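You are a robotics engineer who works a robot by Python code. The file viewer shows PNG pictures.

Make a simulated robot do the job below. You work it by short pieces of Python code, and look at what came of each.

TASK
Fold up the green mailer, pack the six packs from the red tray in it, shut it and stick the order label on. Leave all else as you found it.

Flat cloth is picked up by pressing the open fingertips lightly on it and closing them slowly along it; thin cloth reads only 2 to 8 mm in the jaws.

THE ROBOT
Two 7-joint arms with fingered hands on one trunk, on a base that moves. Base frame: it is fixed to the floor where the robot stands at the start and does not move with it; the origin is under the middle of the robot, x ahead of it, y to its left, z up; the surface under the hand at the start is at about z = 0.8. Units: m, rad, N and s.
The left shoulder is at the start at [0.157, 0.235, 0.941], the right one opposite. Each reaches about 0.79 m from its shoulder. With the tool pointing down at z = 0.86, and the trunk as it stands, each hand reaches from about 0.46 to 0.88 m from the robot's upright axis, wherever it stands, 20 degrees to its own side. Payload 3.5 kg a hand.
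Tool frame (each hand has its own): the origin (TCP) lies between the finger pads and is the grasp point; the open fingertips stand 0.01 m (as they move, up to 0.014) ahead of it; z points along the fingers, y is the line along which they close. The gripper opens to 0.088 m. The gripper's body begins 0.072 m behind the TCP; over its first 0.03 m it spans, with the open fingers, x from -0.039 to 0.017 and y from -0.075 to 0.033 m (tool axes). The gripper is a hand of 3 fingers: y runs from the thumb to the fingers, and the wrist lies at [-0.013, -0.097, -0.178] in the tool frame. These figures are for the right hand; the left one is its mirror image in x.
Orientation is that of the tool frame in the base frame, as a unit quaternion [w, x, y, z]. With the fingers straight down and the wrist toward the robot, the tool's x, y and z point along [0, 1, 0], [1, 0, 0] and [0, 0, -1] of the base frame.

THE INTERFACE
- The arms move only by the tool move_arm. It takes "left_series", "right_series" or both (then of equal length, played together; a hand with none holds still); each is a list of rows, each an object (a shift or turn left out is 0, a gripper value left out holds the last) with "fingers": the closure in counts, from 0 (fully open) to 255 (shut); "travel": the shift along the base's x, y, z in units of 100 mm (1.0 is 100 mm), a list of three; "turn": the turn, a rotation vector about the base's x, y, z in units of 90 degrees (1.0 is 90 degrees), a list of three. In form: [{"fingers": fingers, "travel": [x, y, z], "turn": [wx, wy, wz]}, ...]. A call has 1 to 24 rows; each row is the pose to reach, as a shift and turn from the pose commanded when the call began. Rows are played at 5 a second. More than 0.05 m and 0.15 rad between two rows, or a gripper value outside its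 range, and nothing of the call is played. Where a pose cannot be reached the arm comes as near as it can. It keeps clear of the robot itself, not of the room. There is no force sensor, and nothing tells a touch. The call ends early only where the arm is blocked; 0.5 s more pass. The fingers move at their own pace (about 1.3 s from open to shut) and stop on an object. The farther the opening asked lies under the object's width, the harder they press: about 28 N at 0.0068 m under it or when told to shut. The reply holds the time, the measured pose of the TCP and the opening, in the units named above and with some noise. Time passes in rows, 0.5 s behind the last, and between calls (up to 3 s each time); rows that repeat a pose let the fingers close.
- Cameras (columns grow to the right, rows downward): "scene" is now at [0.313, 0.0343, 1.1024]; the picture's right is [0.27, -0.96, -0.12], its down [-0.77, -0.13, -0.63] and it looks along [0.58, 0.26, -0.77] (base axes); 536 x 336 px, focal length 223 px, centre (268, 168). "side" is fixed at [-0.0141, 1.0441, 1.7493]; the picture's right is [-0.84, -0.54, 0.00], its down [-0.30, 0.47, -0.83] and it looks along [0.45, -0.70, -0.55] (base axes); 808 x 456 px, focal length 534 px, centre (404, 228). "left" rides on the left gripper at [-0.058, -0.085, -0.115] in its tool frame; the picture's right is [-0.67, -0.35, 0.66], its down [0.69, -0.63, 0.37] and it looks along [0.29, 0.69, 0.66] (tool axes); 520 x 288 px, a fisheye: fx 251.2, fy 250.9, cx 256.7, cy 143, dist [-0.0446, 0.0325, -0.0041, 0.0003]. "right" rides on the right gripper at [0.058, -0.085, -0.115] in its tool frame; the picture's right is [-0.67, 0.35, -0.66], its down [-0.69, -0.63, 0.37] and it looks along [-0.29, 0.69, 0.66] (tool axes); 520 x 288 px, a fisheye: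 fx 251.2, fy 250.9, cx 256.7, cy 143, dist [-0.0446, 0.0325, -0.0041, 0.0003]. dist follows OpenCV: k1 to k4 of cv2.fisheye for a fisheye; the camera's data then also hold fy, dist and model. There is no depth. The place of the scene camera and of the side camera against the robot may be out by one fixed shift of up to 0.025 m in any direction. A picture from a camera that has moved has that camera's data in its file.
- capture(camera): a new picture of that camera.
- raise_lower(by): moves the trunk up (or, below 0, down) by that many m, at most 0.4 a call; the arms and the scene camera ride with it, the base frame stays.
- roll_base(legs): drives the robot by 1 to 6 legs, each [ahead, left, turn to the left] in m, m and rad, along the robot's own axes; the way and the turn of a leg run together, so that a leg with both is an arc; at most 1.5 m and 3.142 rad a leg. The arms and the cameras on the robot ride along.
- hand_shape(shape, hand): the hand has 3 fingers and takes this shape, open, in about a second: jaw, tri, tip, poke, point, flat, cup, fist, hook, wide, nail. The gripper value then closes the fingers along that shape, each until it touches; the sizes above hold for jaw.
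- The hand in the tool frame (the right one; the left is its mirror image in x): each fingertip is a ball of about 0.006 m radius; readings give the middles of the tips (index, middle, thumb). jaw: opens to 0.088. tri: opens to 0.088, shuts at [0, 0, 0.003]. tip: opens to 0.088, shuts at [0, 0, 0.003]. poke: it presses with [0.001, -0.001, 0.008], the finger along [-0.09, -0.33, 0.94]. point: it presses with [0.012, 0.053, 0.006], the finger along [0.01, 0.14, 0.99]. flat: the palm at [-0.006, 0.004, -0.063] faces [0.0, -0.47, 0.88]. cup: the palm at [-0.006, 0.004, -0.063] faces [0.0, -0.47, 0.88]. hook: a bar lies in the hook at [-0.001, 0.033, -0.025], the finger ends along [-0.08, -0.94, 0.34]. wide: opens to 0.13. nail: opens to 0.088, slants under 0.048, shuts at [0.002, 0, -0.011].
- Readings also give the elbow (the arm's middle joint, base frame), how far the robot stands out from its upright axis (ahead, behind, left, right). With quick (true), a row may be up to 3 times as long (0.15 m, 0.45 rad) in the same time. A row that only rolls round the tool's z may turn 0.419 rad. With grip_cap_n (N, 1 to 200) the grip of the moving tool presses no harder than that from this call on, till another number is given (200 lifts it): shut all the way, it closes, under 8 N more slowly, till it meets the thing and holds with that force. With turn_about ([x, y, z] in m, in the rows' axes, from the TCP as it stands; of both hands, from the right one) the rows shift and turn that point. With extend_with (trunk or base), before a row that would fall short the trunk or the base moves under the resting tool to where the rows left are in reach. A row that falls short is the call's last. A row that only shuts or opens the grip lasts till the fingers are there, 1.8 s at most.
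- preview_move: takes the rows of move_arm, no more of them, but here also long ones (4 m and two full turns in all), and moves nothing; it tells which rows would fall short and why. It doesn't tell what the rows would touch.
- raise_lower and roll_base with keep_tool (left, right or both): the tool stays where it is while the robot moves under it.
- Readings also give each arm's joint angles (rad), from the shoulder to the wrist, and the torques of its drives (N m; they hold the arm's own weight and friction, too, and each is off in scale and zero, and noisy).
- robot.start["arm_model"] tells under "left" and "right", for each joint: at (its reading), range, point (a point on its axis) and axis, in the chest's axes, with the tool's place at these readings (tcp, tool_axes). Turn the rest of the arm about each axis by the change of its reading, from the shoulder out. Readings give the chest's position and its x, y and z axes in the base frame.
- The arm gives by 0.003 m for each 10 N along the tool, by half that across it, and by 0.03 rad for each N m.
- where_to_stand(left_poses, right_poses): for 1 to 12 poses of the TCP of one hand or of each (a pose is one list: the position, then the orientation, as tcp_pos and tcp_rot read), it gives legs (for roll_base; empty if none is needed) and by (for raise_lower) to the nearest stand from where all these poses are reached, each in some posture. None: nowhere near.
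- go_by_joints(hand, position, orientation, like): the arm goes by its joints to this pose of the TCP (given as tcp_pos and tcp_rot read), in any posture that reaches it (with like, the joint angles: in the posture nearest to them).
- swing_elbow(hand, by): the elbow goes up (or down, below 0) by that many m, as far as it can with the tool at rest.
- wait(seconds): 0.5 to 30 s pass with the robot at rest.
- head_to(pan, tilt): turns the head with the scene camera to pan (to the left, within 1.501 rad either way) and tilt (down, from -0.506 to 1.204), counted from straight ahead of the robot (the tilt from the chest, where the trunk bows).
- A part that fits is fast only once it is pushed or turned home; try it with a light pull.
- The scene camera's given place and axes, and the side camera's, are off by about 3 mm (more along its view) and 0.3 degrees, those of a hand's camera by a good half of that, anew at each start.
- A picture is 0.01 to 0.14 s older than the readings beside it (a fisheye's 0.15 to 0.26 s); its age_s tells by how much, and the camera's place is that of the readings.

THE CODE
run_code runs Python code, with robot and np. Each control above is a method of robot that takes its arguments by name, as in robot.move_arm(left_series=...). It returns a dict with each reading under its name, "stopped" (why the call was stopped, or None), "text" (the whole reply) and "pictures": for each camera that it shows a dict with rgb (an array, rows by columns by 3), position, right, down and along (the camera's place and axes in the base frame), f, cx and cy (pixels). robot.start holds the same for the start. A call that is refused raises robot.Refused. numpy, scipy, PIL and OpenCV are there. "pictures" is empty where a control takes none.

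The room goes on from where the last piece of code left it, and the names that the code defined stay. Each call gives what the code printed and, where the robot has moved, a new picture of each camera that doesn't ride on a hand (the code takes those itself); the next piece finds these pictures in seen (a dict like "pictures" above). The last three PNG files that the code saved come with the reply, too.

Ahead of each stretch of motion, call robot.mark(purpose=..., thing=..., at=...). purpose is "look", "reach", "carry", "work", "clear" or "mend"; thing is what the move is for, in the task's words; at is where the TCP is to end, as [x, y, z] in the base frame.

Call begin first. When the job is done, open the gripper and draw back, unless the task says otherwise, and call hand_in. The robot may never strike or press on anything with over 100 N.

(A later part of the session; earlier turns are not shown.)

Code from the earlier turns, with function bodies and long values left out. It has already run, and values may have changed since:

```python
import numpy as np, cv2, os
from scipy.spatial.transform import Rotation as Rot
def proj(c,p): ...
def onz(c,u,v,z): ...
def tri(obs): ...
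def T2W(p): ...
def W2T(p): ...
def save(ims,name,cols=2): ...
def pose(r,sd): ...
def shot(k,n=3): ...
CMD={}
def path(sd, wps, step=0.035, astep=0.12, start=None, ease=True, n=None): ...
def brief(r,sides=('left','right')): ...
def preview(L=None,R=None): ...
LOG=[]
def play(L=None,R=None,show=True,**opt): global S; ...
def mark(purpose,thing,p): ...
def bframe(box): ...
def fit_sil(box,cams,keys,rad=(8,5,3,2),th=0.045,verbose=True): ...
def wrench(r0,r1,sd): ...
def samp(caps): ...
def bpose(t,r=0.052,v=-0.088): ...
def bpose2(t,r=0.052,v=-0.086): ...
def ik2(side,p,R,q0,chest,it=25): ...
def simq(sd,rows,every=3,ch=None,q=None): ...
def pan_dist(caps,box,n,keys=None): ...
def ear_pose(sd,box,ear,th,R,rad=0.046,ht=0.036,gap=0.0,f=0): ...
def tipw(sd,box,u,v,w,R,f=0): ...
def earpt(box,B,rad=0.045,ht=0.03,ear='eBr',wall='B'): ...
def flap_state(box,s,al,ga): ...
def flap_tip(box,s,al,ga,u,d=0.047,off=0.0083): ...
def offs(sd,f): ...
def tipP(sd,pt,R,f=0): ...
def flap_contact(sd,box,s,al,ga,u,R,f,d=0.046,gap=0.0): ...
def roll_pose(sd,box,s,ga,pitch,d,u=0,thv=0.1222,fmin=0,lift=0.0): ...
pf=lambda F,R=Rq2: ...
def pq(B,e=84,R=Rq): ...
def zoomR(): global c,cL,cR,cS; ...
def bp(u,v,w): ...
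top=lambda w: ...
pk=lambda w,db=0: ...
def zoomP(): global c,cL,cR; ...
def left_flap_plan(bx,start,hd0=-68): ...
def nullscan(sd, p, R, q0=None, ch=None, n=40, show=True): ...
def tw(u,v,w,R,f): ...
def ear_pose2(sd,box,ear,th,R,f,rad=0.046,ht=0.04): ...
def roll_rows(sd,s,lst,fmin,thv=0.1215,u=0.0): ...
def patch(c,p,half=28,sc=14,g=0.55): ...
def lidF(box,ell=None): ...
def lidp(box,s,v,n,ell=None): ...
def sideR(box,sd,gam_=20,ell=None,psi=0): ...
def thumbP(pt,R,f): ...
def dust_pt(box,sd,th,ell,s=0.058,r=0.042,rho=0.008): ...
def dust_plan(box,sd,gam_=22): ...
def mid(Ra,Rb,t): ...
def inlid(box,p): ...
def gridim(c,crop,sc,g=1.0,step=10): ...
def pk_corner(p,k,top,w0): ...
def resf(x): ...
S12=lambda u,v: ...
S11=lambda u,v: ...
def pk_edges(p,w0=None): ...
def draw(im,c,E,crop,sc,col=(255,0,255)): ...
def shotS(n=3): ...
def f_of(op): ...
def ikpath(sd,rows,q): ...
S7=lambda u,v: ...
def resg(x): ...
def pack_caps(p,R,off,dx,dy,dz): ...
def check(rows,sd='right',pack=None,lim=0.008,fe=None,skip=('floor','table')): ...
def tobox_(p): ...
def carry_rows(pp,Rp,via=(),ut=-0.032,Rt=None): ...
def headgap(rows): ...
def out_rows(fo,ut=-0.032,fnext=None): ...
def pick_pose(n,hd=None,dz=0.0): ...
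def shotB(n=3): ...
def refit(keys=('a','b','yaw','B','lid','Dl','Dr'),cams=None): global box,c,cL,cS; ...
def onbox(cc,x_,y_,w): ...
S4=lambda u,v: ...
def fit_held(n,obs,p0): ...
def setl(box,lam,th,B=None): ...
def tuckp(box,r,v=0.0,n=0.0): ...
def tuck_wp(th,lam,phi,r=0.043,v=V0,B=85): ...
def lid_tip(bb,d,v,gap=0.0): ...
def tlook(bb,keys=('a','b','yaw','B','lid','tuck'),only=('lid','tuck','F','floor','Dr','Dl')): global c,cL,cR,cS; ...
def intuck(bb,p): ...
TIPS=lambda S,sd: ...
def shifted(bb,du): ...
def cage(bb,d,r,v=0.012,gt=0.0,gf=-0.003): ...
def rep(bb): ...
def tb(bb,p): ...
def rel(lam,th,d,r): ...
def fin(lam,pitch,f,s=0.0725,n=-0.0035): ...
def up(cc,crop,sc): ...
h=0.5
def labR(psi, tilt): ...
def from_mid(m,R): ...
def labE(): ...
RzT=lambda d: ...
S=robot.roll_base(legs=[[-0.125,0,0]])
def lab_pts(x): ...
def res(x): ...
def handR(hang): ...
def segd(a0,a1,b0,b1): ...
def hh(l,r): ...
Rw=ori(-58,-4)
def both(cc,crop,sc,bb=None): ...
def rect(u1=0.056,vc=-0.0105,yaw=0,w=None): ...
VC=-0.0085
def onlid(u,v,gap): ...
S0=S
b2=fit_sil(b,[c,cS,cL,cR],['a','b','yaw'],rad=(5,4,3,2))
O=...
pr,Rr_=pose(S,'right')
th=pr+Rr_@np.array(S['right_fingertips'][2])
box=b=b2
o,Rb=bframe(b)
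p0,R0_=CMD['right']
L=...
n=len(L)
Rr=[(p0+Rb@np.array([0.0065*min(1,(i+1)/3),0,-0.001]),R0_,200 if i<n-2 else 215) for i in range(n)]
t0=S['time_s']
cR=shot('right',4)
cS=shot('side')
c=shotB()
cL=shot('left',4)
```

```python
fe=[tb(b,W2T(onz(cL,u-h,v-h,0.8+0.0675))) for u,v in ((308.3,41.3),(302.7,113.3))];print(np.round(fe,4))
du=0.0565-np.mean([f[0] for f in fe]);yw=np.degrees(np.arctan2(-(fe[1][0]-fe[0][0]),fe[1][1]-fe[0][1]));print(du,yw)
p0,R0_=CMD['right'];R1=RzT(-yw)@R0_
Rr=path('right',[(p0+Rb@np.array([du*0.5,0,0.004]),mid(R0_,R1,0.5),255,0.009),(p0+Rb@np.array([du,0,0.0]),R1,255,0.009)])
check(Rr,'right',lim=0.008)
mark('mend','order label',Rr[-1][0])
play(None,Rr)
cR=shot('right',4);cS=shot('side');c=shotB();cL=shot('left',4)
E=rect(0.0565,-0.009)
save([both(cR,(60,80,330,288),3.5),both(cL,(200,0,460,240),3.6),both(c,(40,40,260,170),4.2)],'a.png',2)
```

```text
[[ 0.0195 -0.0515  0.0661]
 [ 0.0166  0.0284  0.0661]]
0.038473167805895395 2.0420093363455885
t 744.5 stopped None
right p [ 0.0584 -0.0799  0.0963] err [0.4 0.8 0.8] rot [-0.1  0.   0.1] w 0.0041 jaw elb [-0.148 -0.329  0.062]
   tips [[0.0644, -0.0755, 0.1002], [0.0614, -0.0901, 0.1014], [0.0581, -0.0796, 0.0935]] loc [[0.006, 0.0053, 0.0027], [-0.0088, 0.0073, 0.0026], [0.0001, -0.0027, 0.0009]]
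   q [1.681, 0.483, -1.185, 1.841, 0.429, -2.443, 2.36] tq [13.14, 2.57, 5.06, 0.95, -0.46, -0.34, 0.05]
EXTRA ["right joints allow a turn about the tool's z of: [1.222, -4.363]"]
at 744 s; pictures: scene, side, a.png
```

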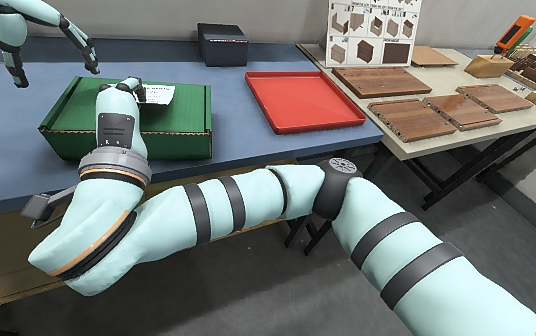

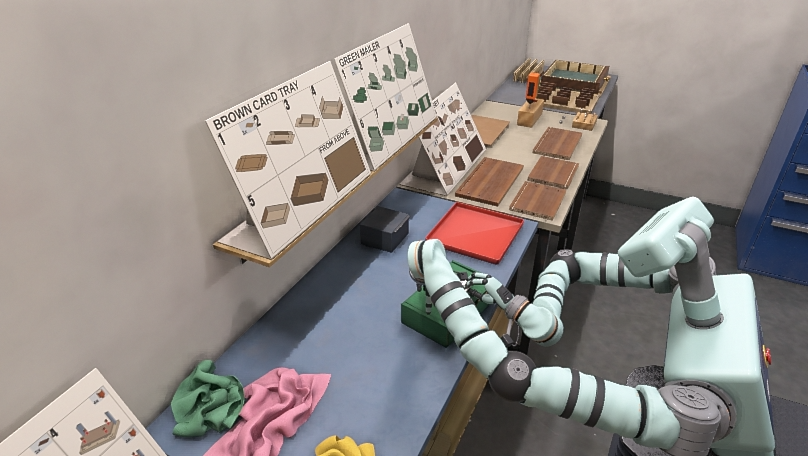

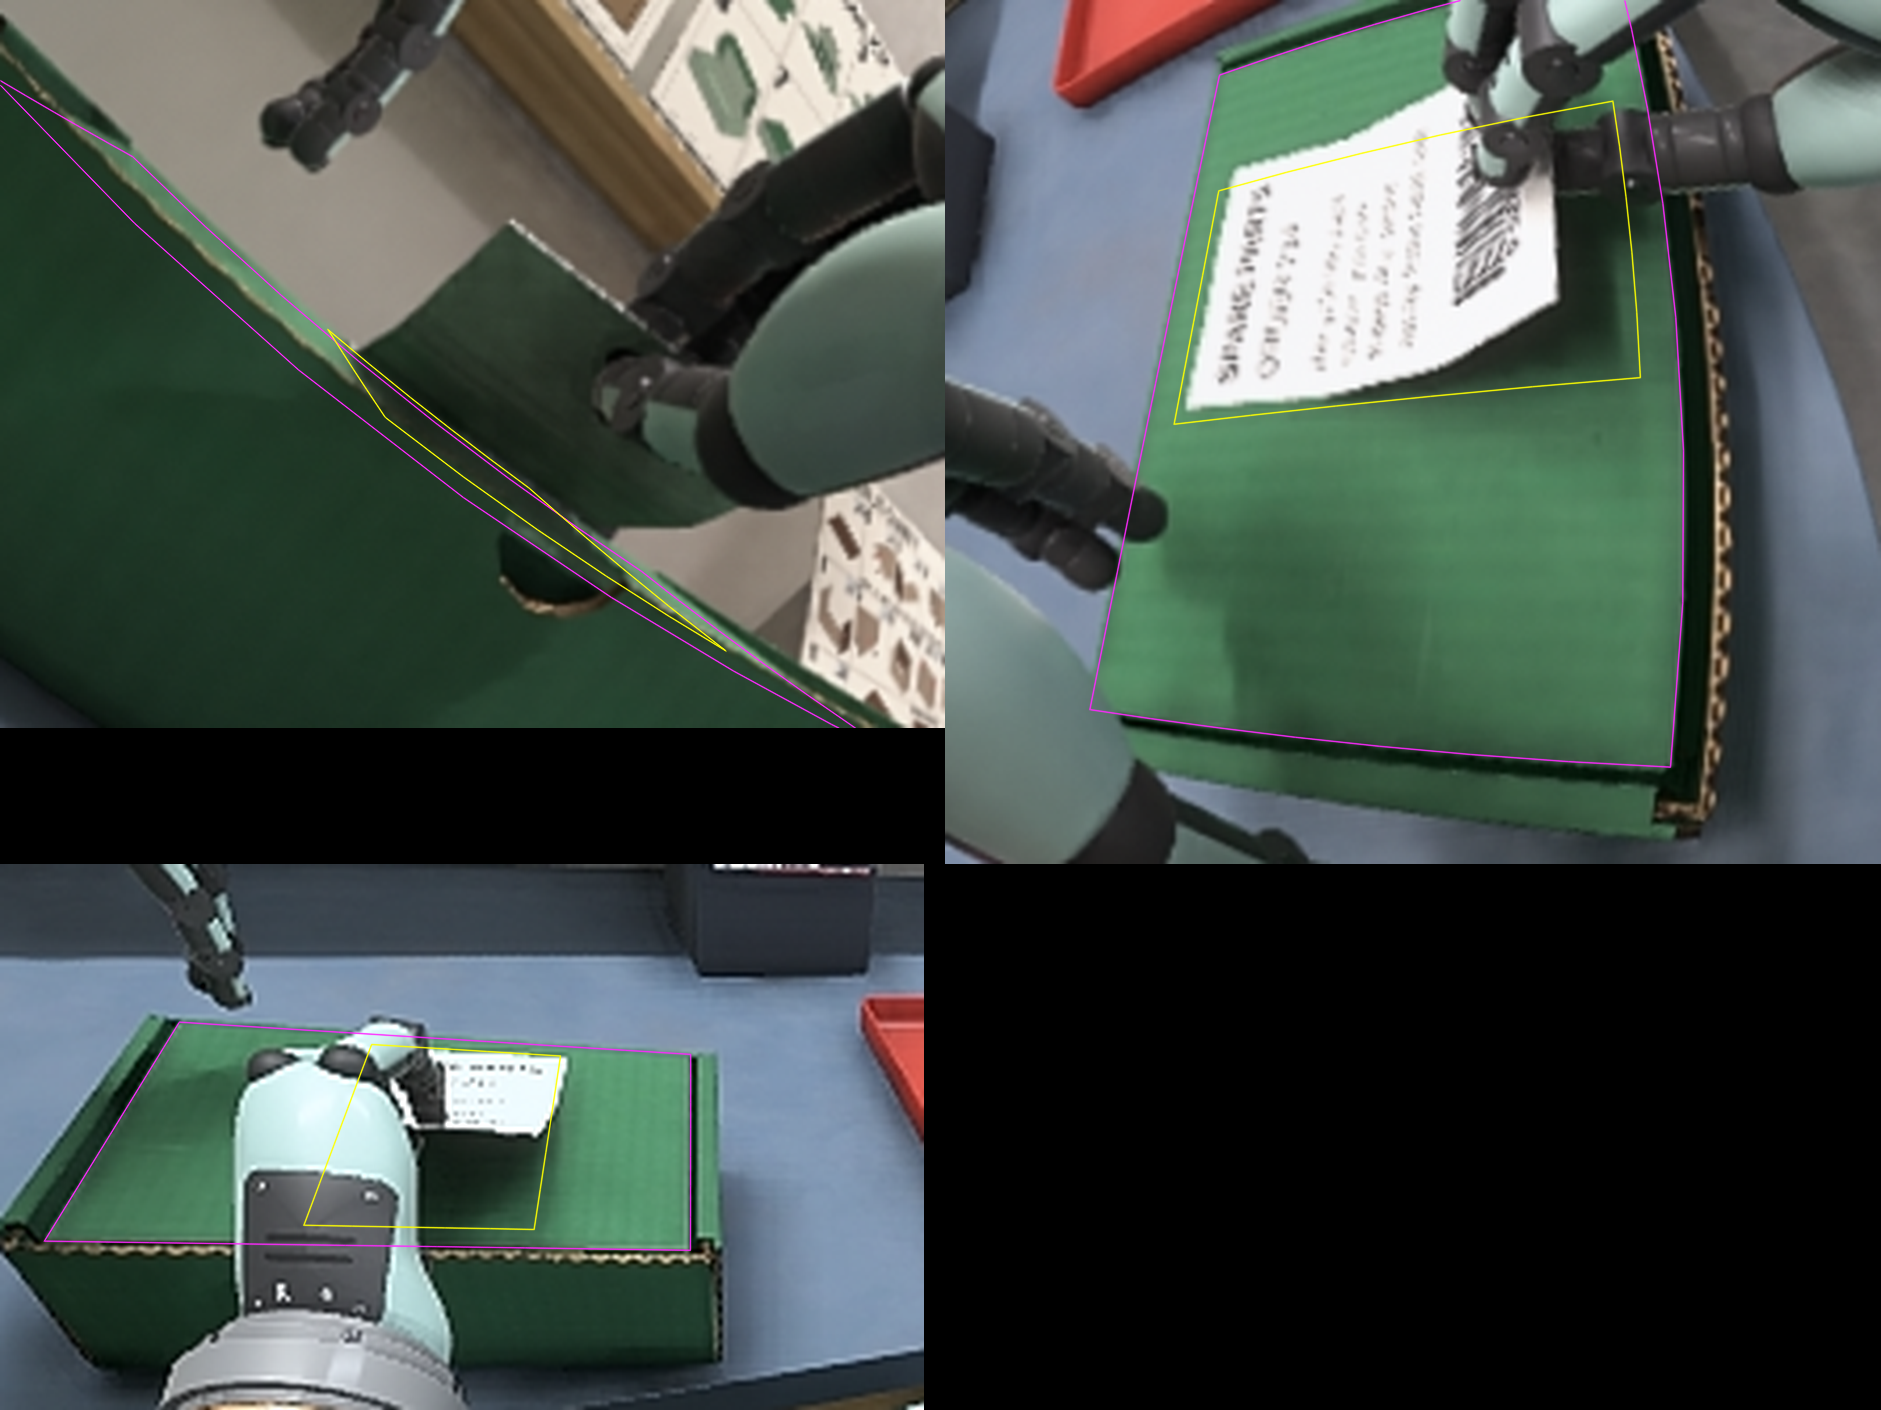

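```python
fe=[tb(b,W2T(onz(cL,u-h,v-h,0.8+0.068))) for u,v in ((200+(1234-945)/3.6,168/3.6),(200+(1186-945)/3.6,410/3.6))];print(np.round(fe,4))
du=0.0565-np.mean([f[0] for f in fe]);VC=float(np.mean([f[1] for f in fe]))+0.001;print(du,VC)
p0,R0_=CMD['right']
L=path('left',[(tipP('left',onlid(0.039,0.015,0.018),Rw,40),Rw,40,0.025),(tipP('left',onlid(0.040,VC+0.002,0.008),Rw,40),Rw,40,0.015),(tipP('left',onlid(0.040,VC,-0.0040),Rw,40),Rw,40,0.006)])
p1=p0+Rb@np.array([du,0.001,0.001])
Rr=[(p0+(p1-p0)*min(1,(i+1)/3),R0_,255) for i in range(len(L))]+[(p1,R0_,200)]
mark('mend','order label',L[-1][0])
t0=S['time_s'];S0=S;play(L,Rr,grip_cap_n=12);print(S['time_s']-t0,len(Rr),wrench(S0,S,'left'))
cR=shot('right',4);cS=shot('side');c=shotB();cL=shot('left',4)
E=rect(0.0565,VC)
save([both(cR,(60,80,330,288),3.5),both(cL,(180,40,460,288),3.3),both(c,(40,40,260,170),4.2)],'a.png',2)
```

```text
[[ 0.054  -0.0552  0.0666]
 [ 0.055   0.0246  0.0666]]
0.0020114983138531453 -0.014251768194027608
t 748.1 stopped None
left p [ 0.1167 -0.0698  0.0799] err [-0.1 -0.1  4.9] rot [-0.9 -0.6  0.4] w 0.0742 jaw elb [-0.136  0.179  0.173]
   tips [[0.136, -0.1097, 0.0744], [0.1478, -0.1003, 0.0747], [0.093, -0.0324, 0.0808]] loc [[-0.0051, 0.0443, 0.0033], [0.0099, 0.0427, 0.0031], [0.0001, -0.0442, 0.0013]]
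   q [2.0, 0.621, -0.948, 0.986, 2.009, -1.576, 0.253] tq [11.91, 1.53, 1.37, 1.29, 0.34, -0.54, 0.07]
right p [ 0.0592 -0.0795  0.0978] err [-1.   0.7  1.3] rot [-0.1  0.   0.1] w 0.0191 jaw elb [-0.145 -0.327  0.066]
   tips [[0.0693, -0.0776, 0.1102], [0.0656, -0.0915, 0.1103], [0.0549, -0.0781, 0.0815]] loc [[0.0049, 0.015, 0.0032], [-0.0094, 0.0156, 0.0029], [-0.0004, -0.0167, 0.0029]]
   q [1.689, 0.487, -1.185, 1.831, 0.428, -2.426, 2.356] tq [12.94, 3.22, 5.42, 0.82, -0.49, -0.46, 0.04]
EXTRA ["left joints allow a turn about the tool's z of: [0.349, -1.92]", "right joints allow a turn about the tool's z of: [1.222, -3.84]"]
3.6000000000000227 9 [3.  0.7 8.6]
at 748 s; pictures: scene, side, a.png
```

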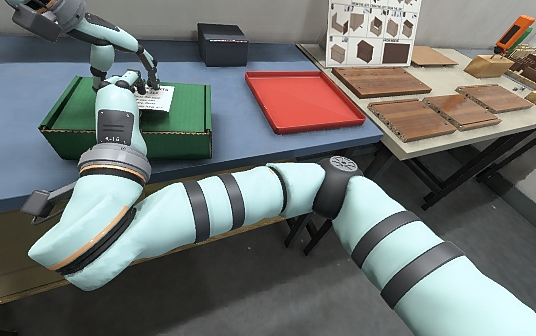

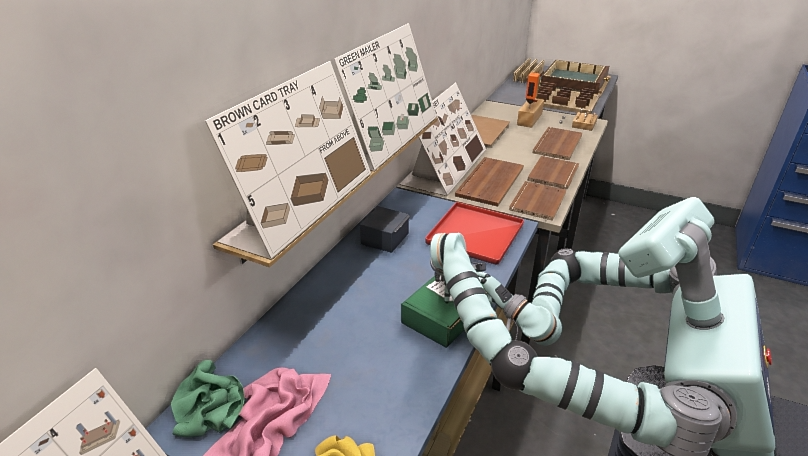

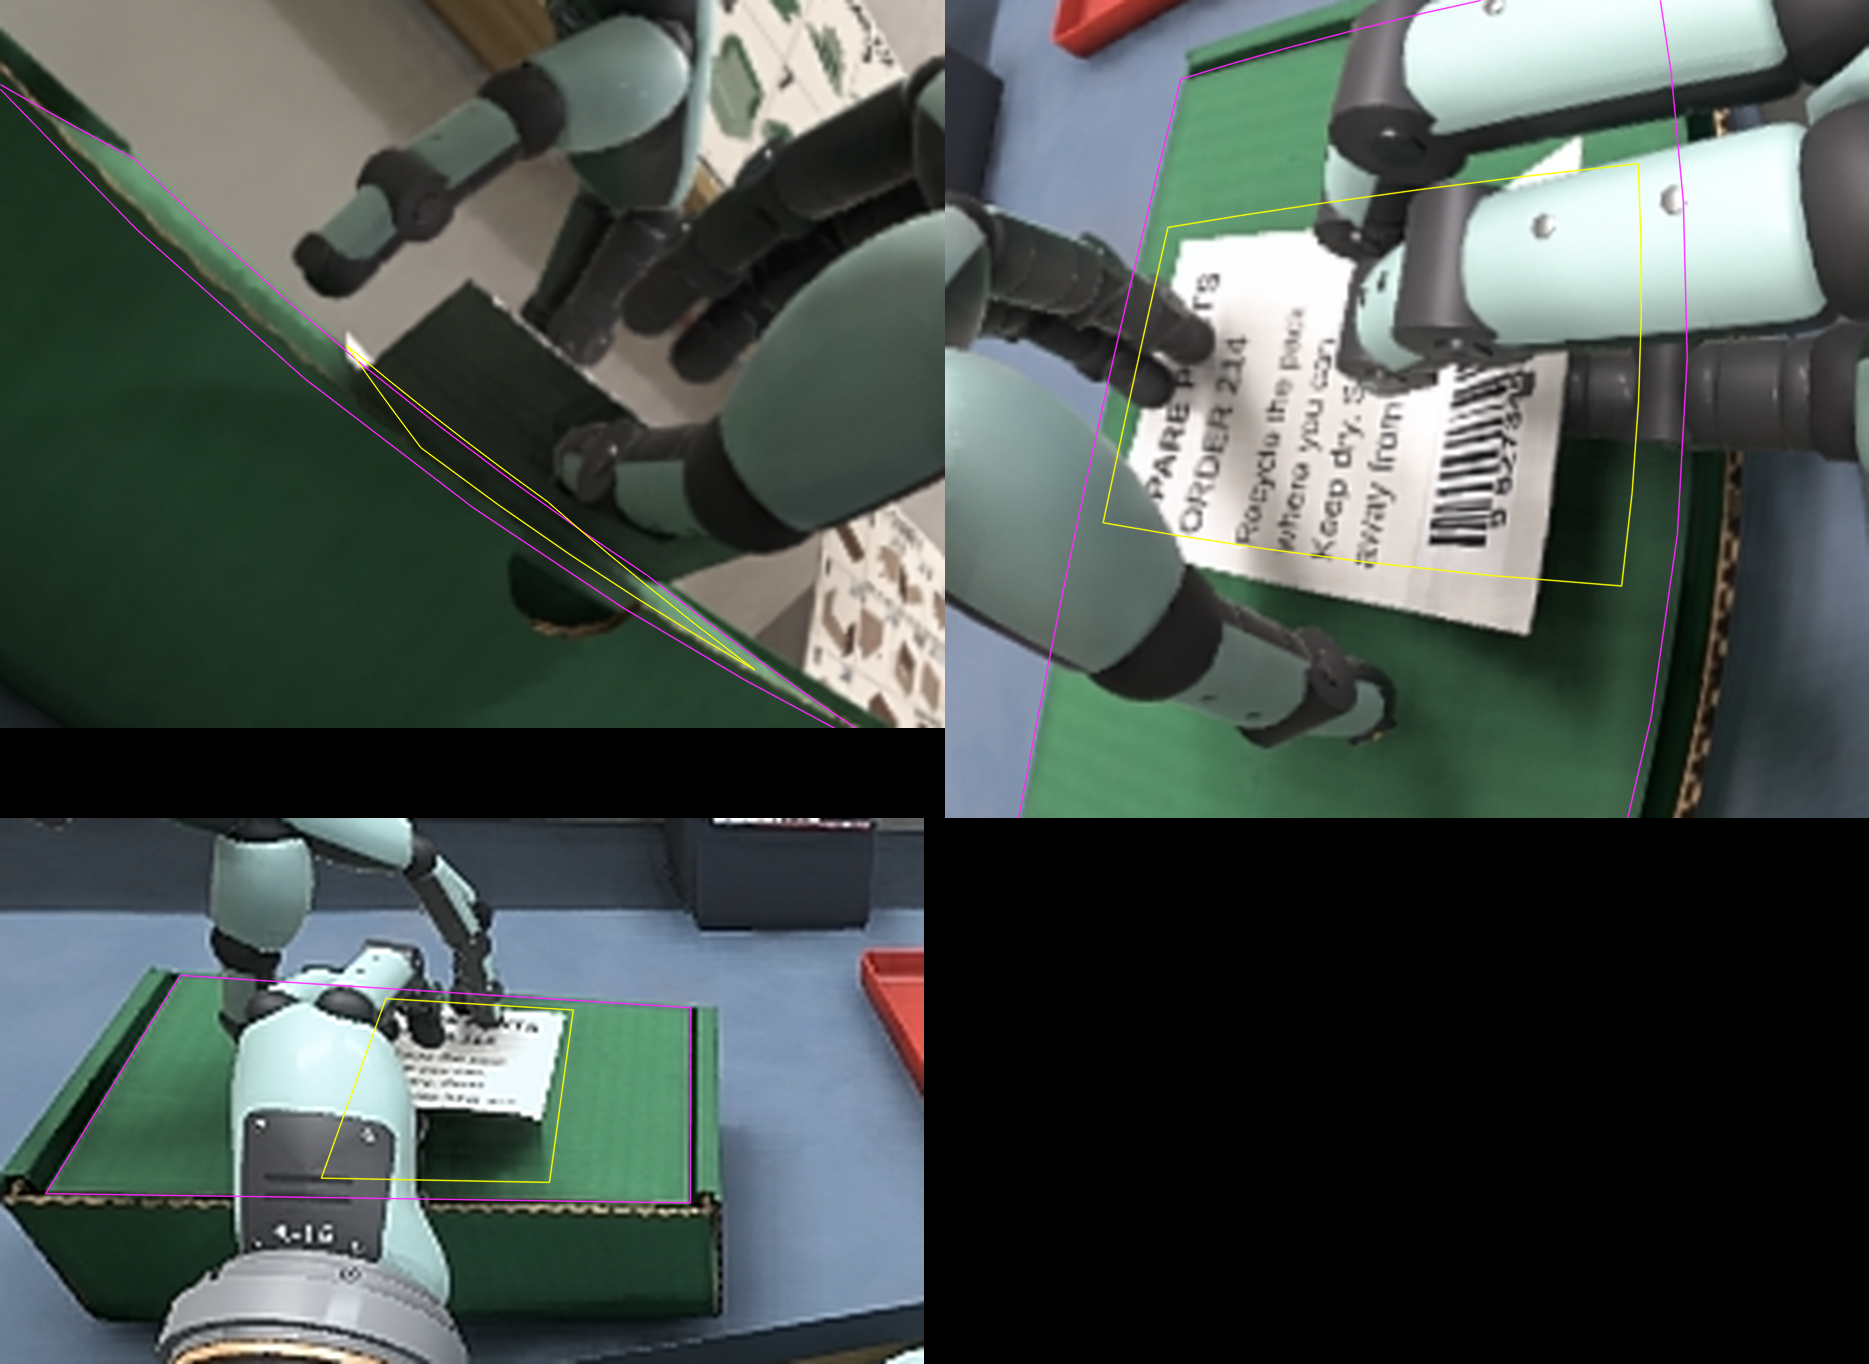

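```python
cLa=cL
p0,R0_=CMD['right']
Rr=[(p0+Rb@np.array([du,0,dw]),R0_,200) for du,dw in ((-0.003,0.0003),(-0.007,0.001),(-0.011,0.0015))]
mark('clear','order label',Rr[-1][0])
play(None,Rr)
cR=shot('right',4);cS=shot('side');c=shotB();cL=shot('left',4)
save([both(cR,(60,80,330,288),3.5),both(cL,(180,40,460,288),3.3)],'a.png',2)
```

```text
t 749.2 stopped None
right p [ 0.0518 -0.0783  0.0991] err [ 2.4 -0.3  1.1] rot [-0.   0.  -0.3] w 0.0213 jaw elb [-0.147 -0.323  0.054]
   tips [[0.062, -0.0765, 0.1115], [0.0582, -0.0903, 0.1115], [0.0461, -0.0762, 0.0826]] loc [[0.0049, 0.015, 0.0032], [-0.0094, 0.0156, 0.0029], [-0.0002, -0.0175, 0.0016]]
   q [1.669, 0.464, -1.162, 1.848, 0.422, -2.47, 2.344] tq [13.95, 0.83, 5.23, 2.61, -0.94, -0.75, 0.13]
EXTRA ["right joints allow a turn about the tool's z of: [1.222, -4.014]"]
at 749 s; pictures: scene, side, a.png
```

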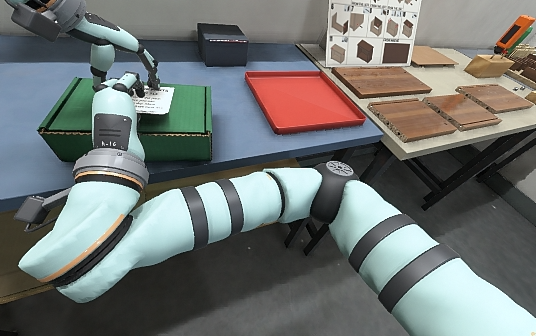

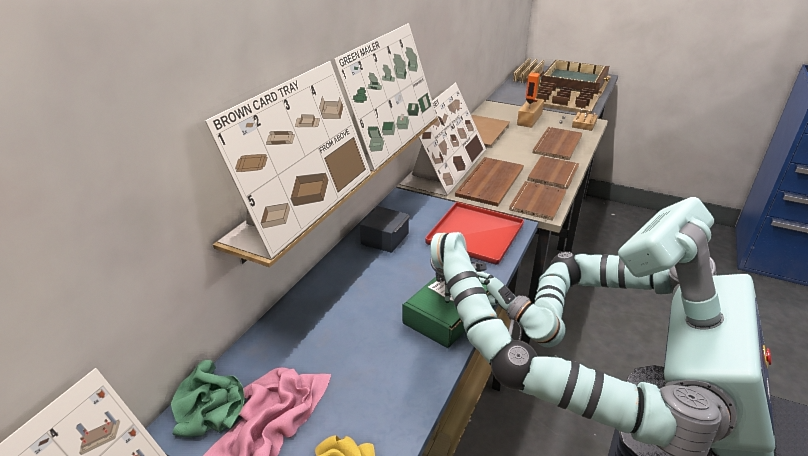

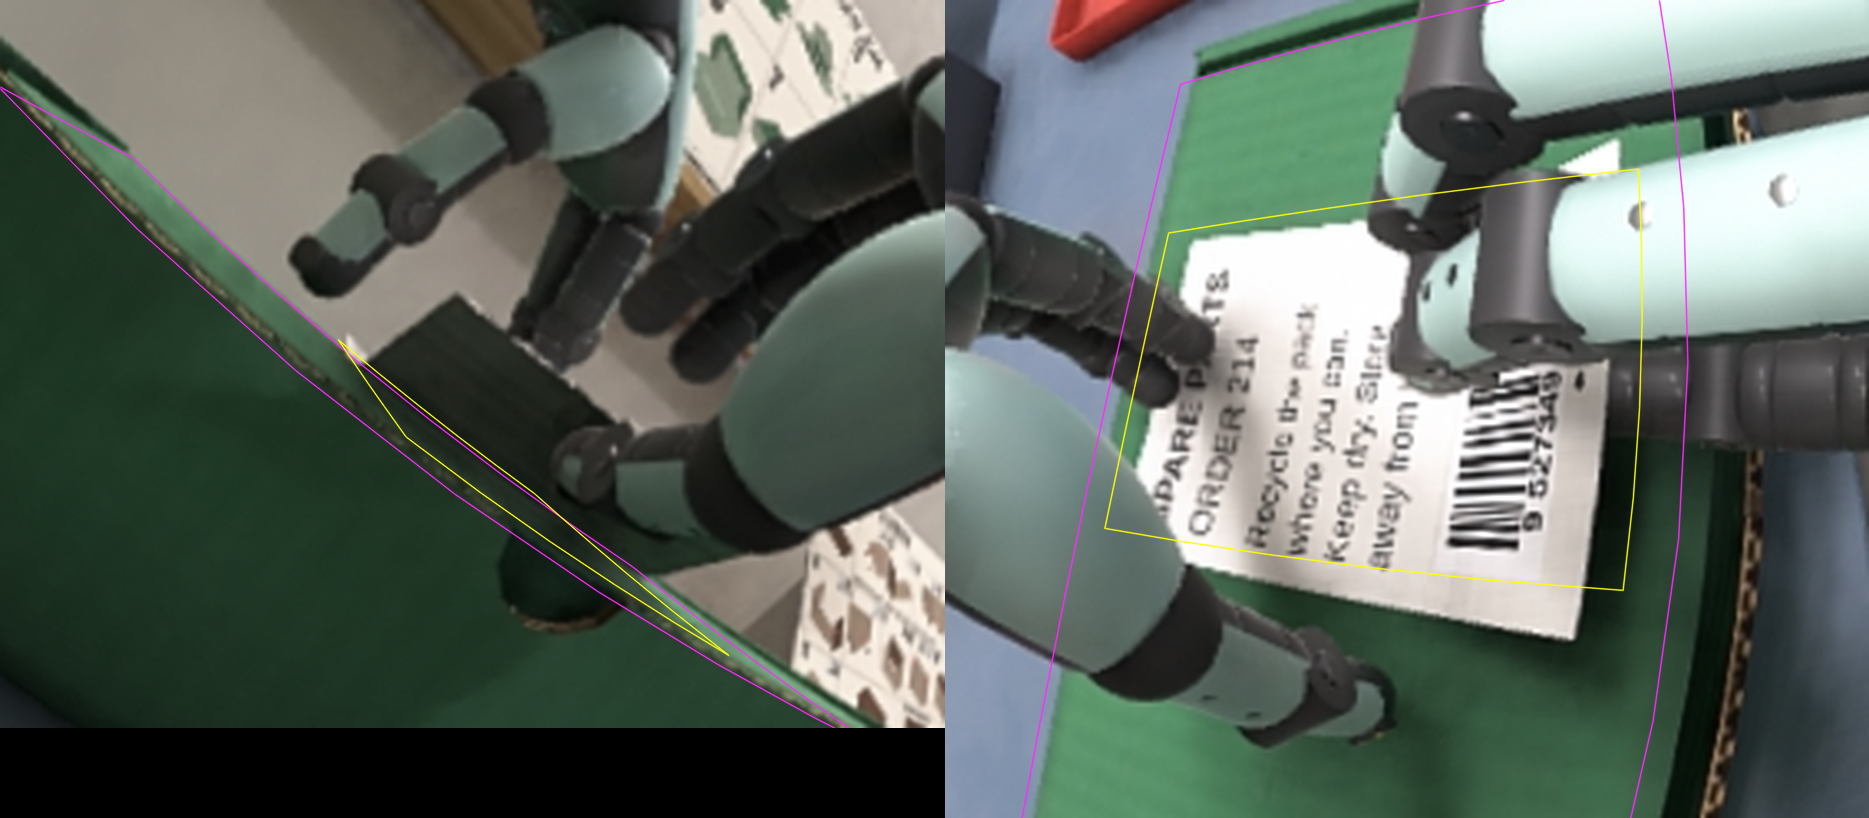

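```python
print(wrench(LOG[-2],S,'right'),wrench(LOG[-2],S,'left'));brief(S,['left'])
b=box=fit_sil(b,[c,cS,cL,cR],['a','b','yaw'],rad=(6,4,3,2));o,Rb=bframe(b)
TB=np.array([-0.0002,-0.0175,0.002])
p0,R0_=CMD['right'];ball=p0+R0_@TB;print('ball',tb(b,ball).round(4),'tilt',np.degrees(np.arcsin(-R0_[2,2])))
ax=Rb[:,1]
def rolled(dt,du,dw,yaw=0):
    R=RzT(yaw)@Rot.from_rotvec(ax*np.radians(dt)).as_matrix()@R0_;return ball+Rb@np.array([du,0,dw])-R@TB,R,200
Rr=[rolled(*x) for x in ((5,0.0005,0),(12,0.001,0),(19.5,0.001,-0.0005),(27,0.001,-0.0015),(34.5,0.001,-0.0025),(42,0.0005,-0.0035),(49,0,-0.0045),(54,0,-0.005))]
lnow=(CMD['left'][0],CMD['left'][1],40)
print([(round(float(hh(lnow,r)[0]),3),)+hh(lnow,r)[1:] for r in Rr]);check(Rr,'right',lim=0.008)
print(ikpath('right',Rr,np.array(S['right_joint angles']))[1],headgap(Rr))
x_=preview(None,Rr)
```

```text
[ 6.3 -2.  -1.3] [-5.9  0.6  1.8]
t 749.2 stopped None
left p [ 0.1159 -0.0723  0.0813] err [-0.9 -2.6  6.3] rot [-0.8 -0.7  0.1] w 0.0737 jaw elb [-0.136  0.179  0.173]
   tips [[0.135, -0.1123, 0.0757], [0.1449, -0.1032, 0.076], [0.0925, -0.0348, 0.0823]] loc [[-0.0051, 0.0443, 0.0033], [0.0082, 0.0418, 0.0032], [0.0001, -0.0442, 0.0013]]
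   q [2.0, 0.621, -0.946, 0.99, 2.014, -1.58, 0.253] tq [10.68, 2.23, 1.4, -0.14, -0.35, -0.56, -0.01]
EXTRA ["right joints allow a turn about the tool's z of: [1.222, -4.014]"]
{'a': 0.099, 'b': -0.0826, 'yaw': -12.1061} 554 med 0.41
ball [-0.0551 -0.0051  0.08  ] tilt 25.27530664252069
[(0.03, 'cam', 'i1'), (0.023, 'cam', 'palm'), (0.017, 'cam', 'palm'), (0.015, 'cam', 'palm'), (0.015, 'cam', 'palm'), (0.006, 'cam', 'wrist'), (-0.006, 'cam', 'wrist'), (-0.014, 'cam', 'wrist')]
5 [ 0.059 -0.08   0.086] th2-lid:7
6 [ 0.06  -0.08   0.084] th2-lid:6
7 [ 0.06  -0.08   0.082] th2-lid:6
margin 0.05 j6 elbow 0.042 err 0.0000 q [ 1.64  0.14 -0.41  1.54  1.18 -2.81  2.11] 0.156
PREVIEW 8 every row is in reach
right fingertips at the last pose, as now bent (base frame): [[0.442, 0.101, 0.882], [0.44, 0.087, 0.882], [0.409, 0.101, 0.877]]
at 749 s; pictures: scene, side
```

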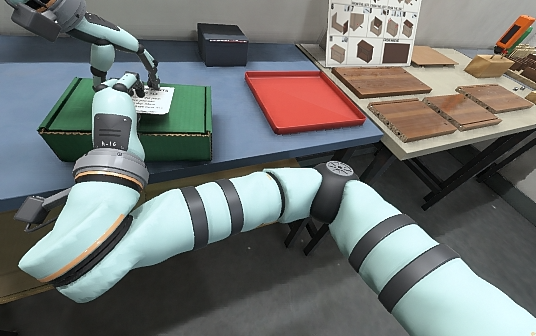

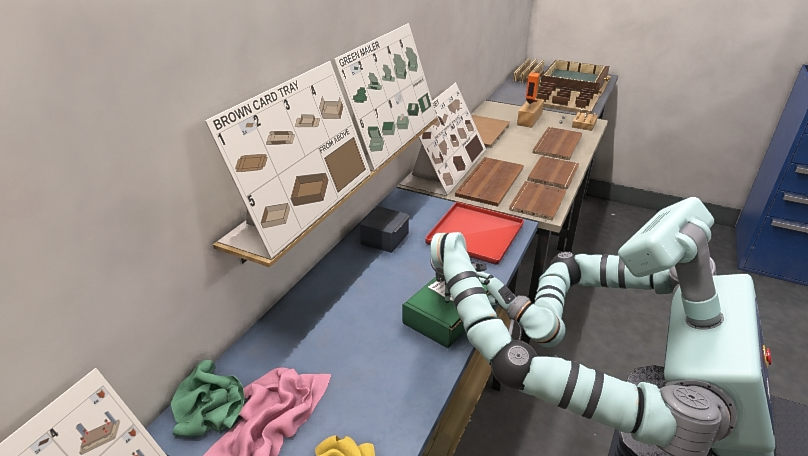

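```python
Rr=[rolled(*x) for x in ((4,0.0005,0),(10,0.001,0),(16.5,0.001,-0.0005),(23,0.001,-0.0015),(29.5,0.0005,-0.0025),(36,0.0,-0.0035),(41,-0.0005,-0.0045))]
mark('work','order label',Rr[-1][0])
S1=S;play(None,Rr);brief(S,['left']);print(wrench(S1,S,'left'))
cR=shot('right',4);cS=shot('side');c=shotB();cL=shot('left',4)
E=rect(0.0565,VC)
save([both(cR,(60,80,330,288),3.5),both(cL,(180,40,460,288),3.3),both(c,(40,40,260,170),4.2)],'a.png',2)
```

```text
t 751.1 stopped None
right p [ 0.0589 -0.0786  0.0851] err [ 0.6  1.3 -0.6] rot [0.  0.1 0.2] w 0.0199 jaw elb [-0.156 -0.274  0.042]
   tips [[0.0746, -0.0779, 0.0882], [0.0712, -0.0918, 0.0887], [0.0455, -0.0754, 0.0766]] loc [[0.0049, 0.015, 0.0032], [-0.0094, 0.0156, 0.0029], [-0.0005, -0.016, 0.0023]]
   q [1.627, 0.262, -0.607, 1.695, 1.049, -2.676, 2.138] tq [13.4, 2.29, 3.56, 2.04, -0.35, -0.38, 0.08]
EXTRA ["right joints allow a turn about the tool's z of: [0.524, -2.967]"]
t 751.1 stopped None
left p [ 0.1157 -0.0701  0.0795] err [-1.  -0.4  4.5] rot [-0.6 -0.4  0.1] w 0.0745 jaw elb [-0.14   0.18   0.175]
   tips [[0.1348, -0.1101, 0.0737], [0.1463, -0.1025, 0.0736], [0.0923, -0.0326, 0.0807]] loc [[-0.0051, 0.0443, 0.0033], [0.0087, 0.044, 0.0034], [0.0001, -0.0442, 0.0013]]
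   q [2.0, 0.618, -0.946, 0.981, 2.016, -1.581, 0.244] tq [12.37, 3.39, 1.65, 0.23, -0.4, -0.48, 0.09]
EXTRA ["right joints allow a turn about the tool's z of: [0.524, -2.967]"]
[ 1.7 -1.9 -3.1]
at 751 s; pictures: scene, side, a.png
```

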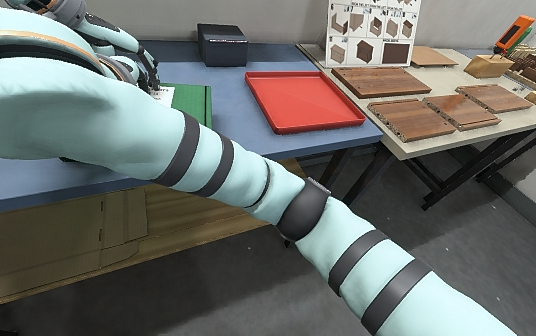

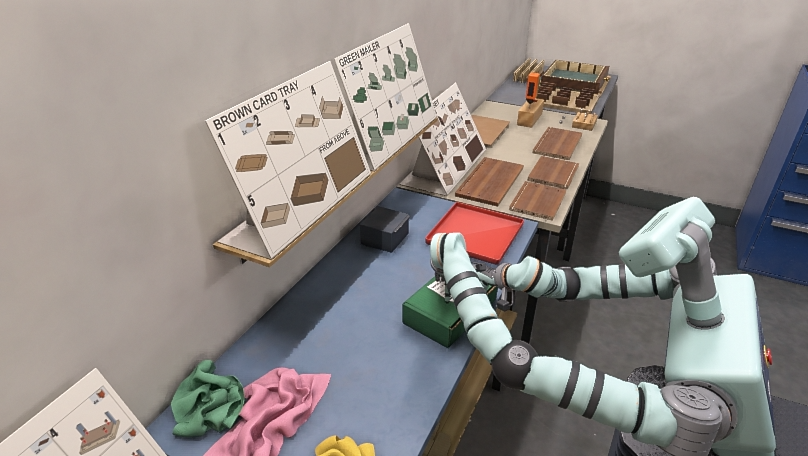

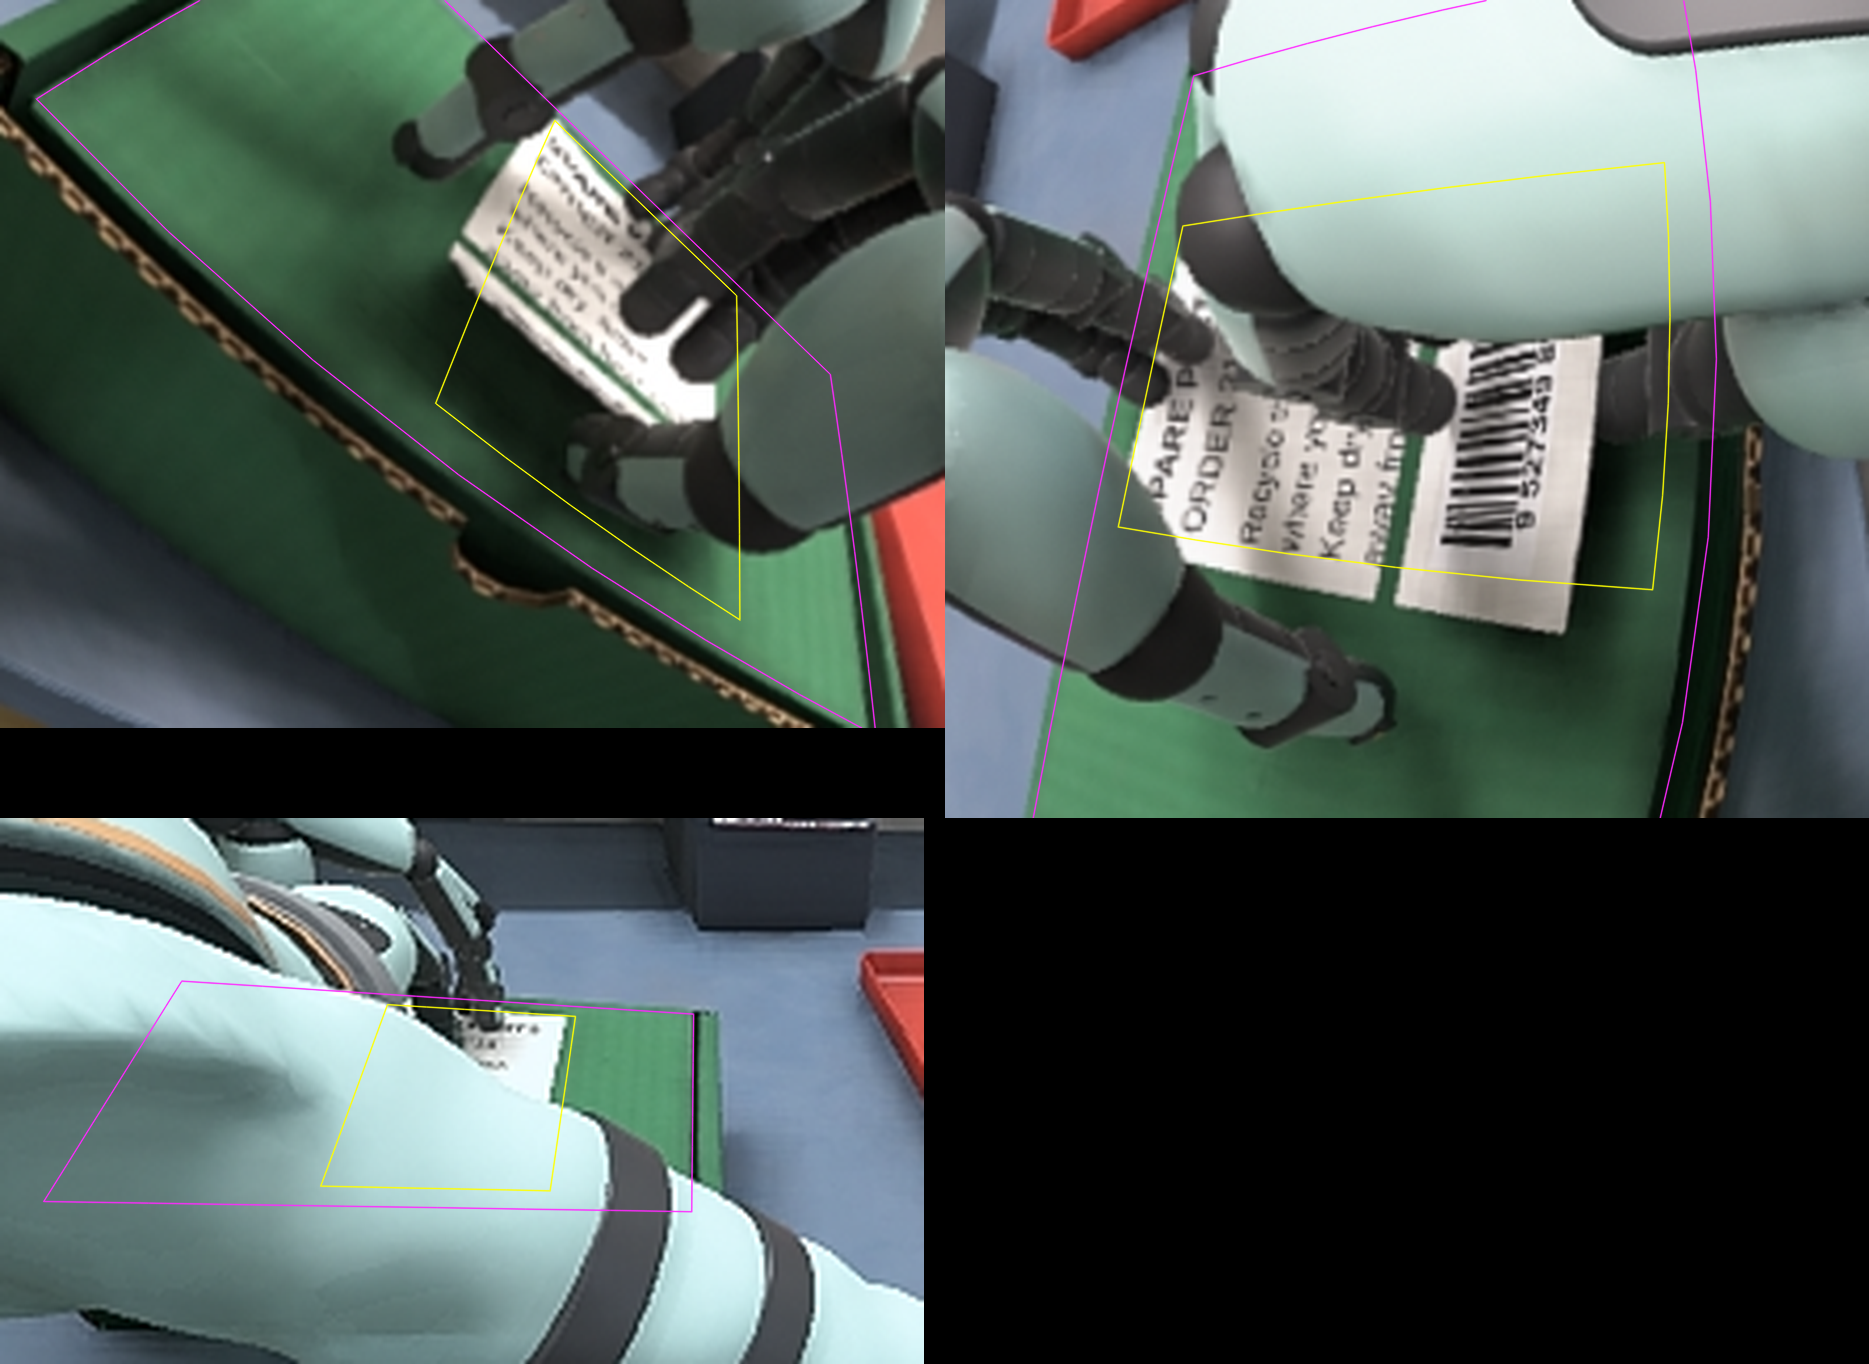

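```python
cR=shot('right',6);cL=shot('left',6)
save([gridim(cR,(160,110,290,250),6.5,0.45),gridim(cL,(290,125,440,250),6.5,0.8)],'a.png',2)
pr,Rr_=pose(S,'right');th=pr+Rr_@np.array(S['right_fingertips'][2]);print('thumb',tb(b,th).round(4),proj(cL,T2W(th)[None]),proj(cR,T2W(th)[None]))
```

```text
thumb [-0.0538 -0.0042  0.0752] [[386.2265 161.1441]] [[234.4047 207.7264]]
at 751 s; pictures: a.png
```

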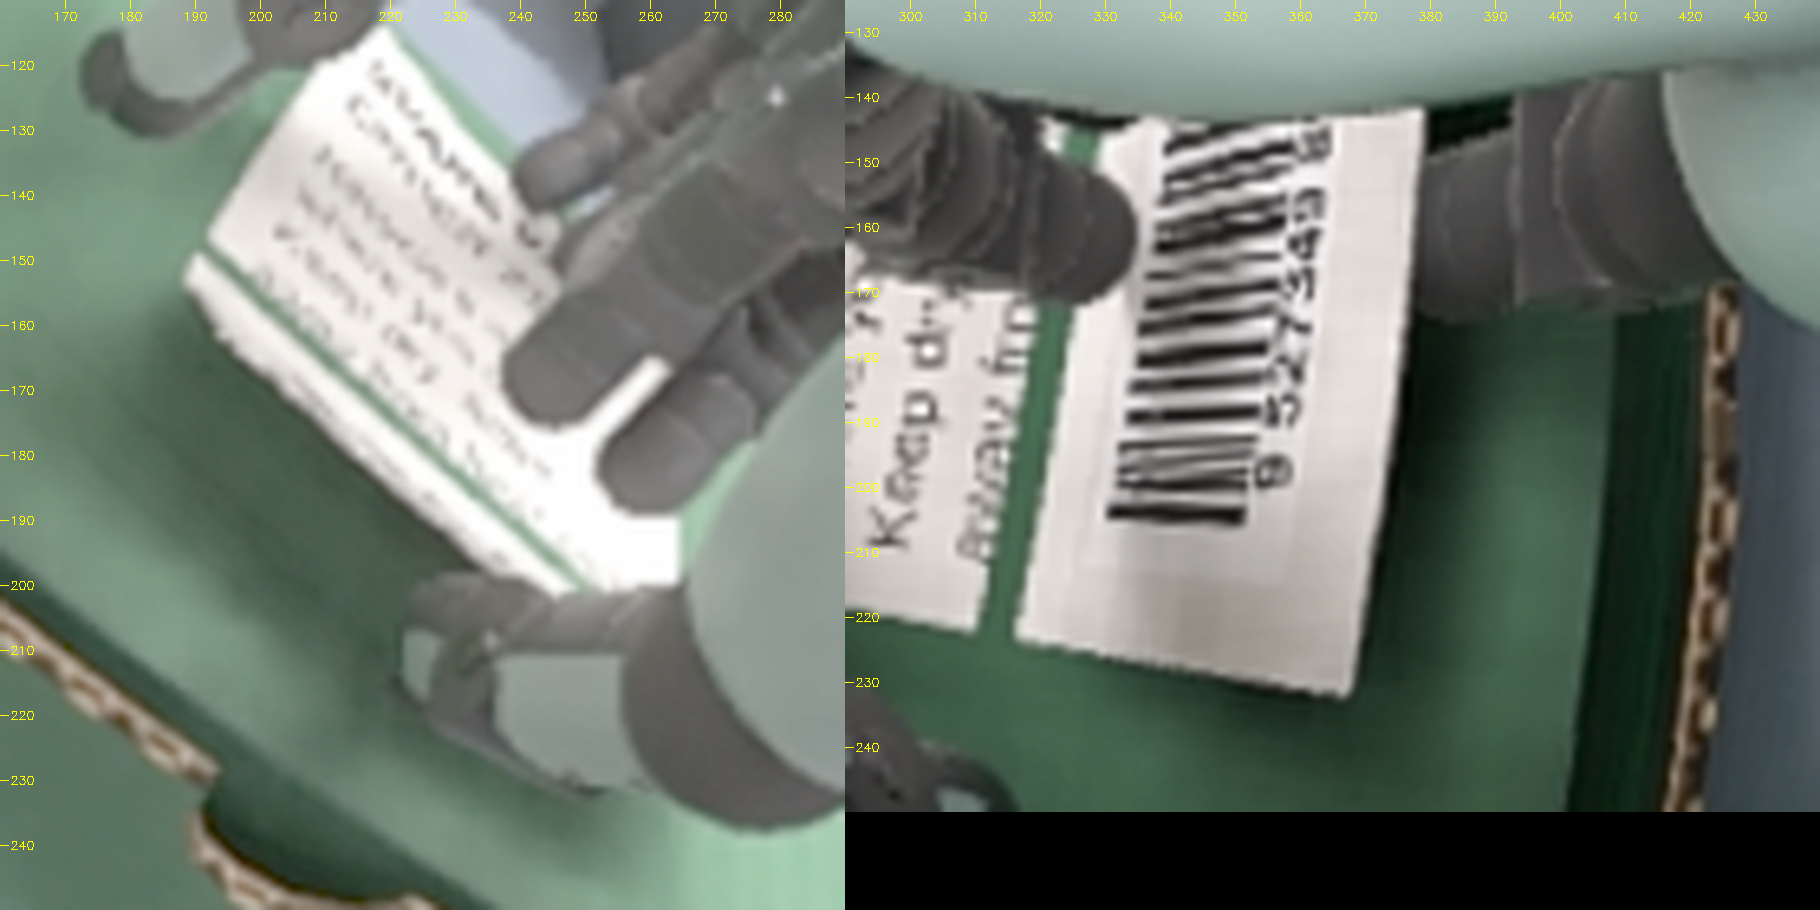

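```python
Rr=[rolled(*x) for x in ((42,-0.003,-0.0045),(42.5,-0.006,-0.0045),(43,-0.009,-0.004))]
mark('clear','order label',Rr[-1][0])
S1=S;play(None,Rr);brief(S,['left']);print(wrench(S1,S,'left'),wrench(S1,S,'right'))
cR=shot('right',4);cS=shot('side');c=shotB();cL=shot('left',4)
save([gridim(cR,(130,100,300,270),5.2,0.55),both(cL,(180,40,460,288),3.3)],'a.png',2)
```

```text
t 752.8 stopped None
right p [ 0.0506 -0.0775  0.0861] err [0.4 0.6 0.4] rot [-0.1 -0.1  0.2] w 0.0199 jaw elb [-0.158 -0.26   0.035]
   tips [[0.0665, -0.0769, 0.0887], [0.0631, -0.0908, 0.0892], [0.037, -0.0743, 0.078]] loc [[0.0049, 0.015, 0.0032], [-0.0094, 0.0156, 0.0029], [-0.0005, -0.016, 0.0023]]
   q [1.606, 0.206, -0.55, 1.703, 1.075, -2.768, 2.154] tq [12.68, 1.15, 3.36, 2.4, -0.39, -0.34, 0.11]
EXTRA ["right joints allow a turn about the tool's z of: [0.524, -2.967]"]
t 752.8 stopped None
left p [ 0.116  -0.0703  0.0799] err [-0.7 -0.6  4.9] rot [-0.8 -0.6  0.2] w 0.0749 jaw elb [-0.14   0.18   0.175]
   tips [[0.1352, -0.1103, 0.0743], [0.1468, -0.102, 0.0747], [0.0925, -0.0328, 0.0809]] loc [[-0.0051, 0.0443, 0.0033], [0.0092, 0.0435, 0.0029], [0.0001, -0.0442, 0.0013]]
   q [2.0, 0.62, -0.946, 0.983, 2.014, -1.58, 0.246] tq [11.61, 2.86, 1.61, -0.14, -0.39, -0.62, 0.01]
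EXTRA ["right joints allow a turn about the tool's z of: [0.524, -2.967]"]
[-1.2  0.9  1.4] [3.9 0.2 1.1]
at 753 s; pictures: scene, side, a.png
```

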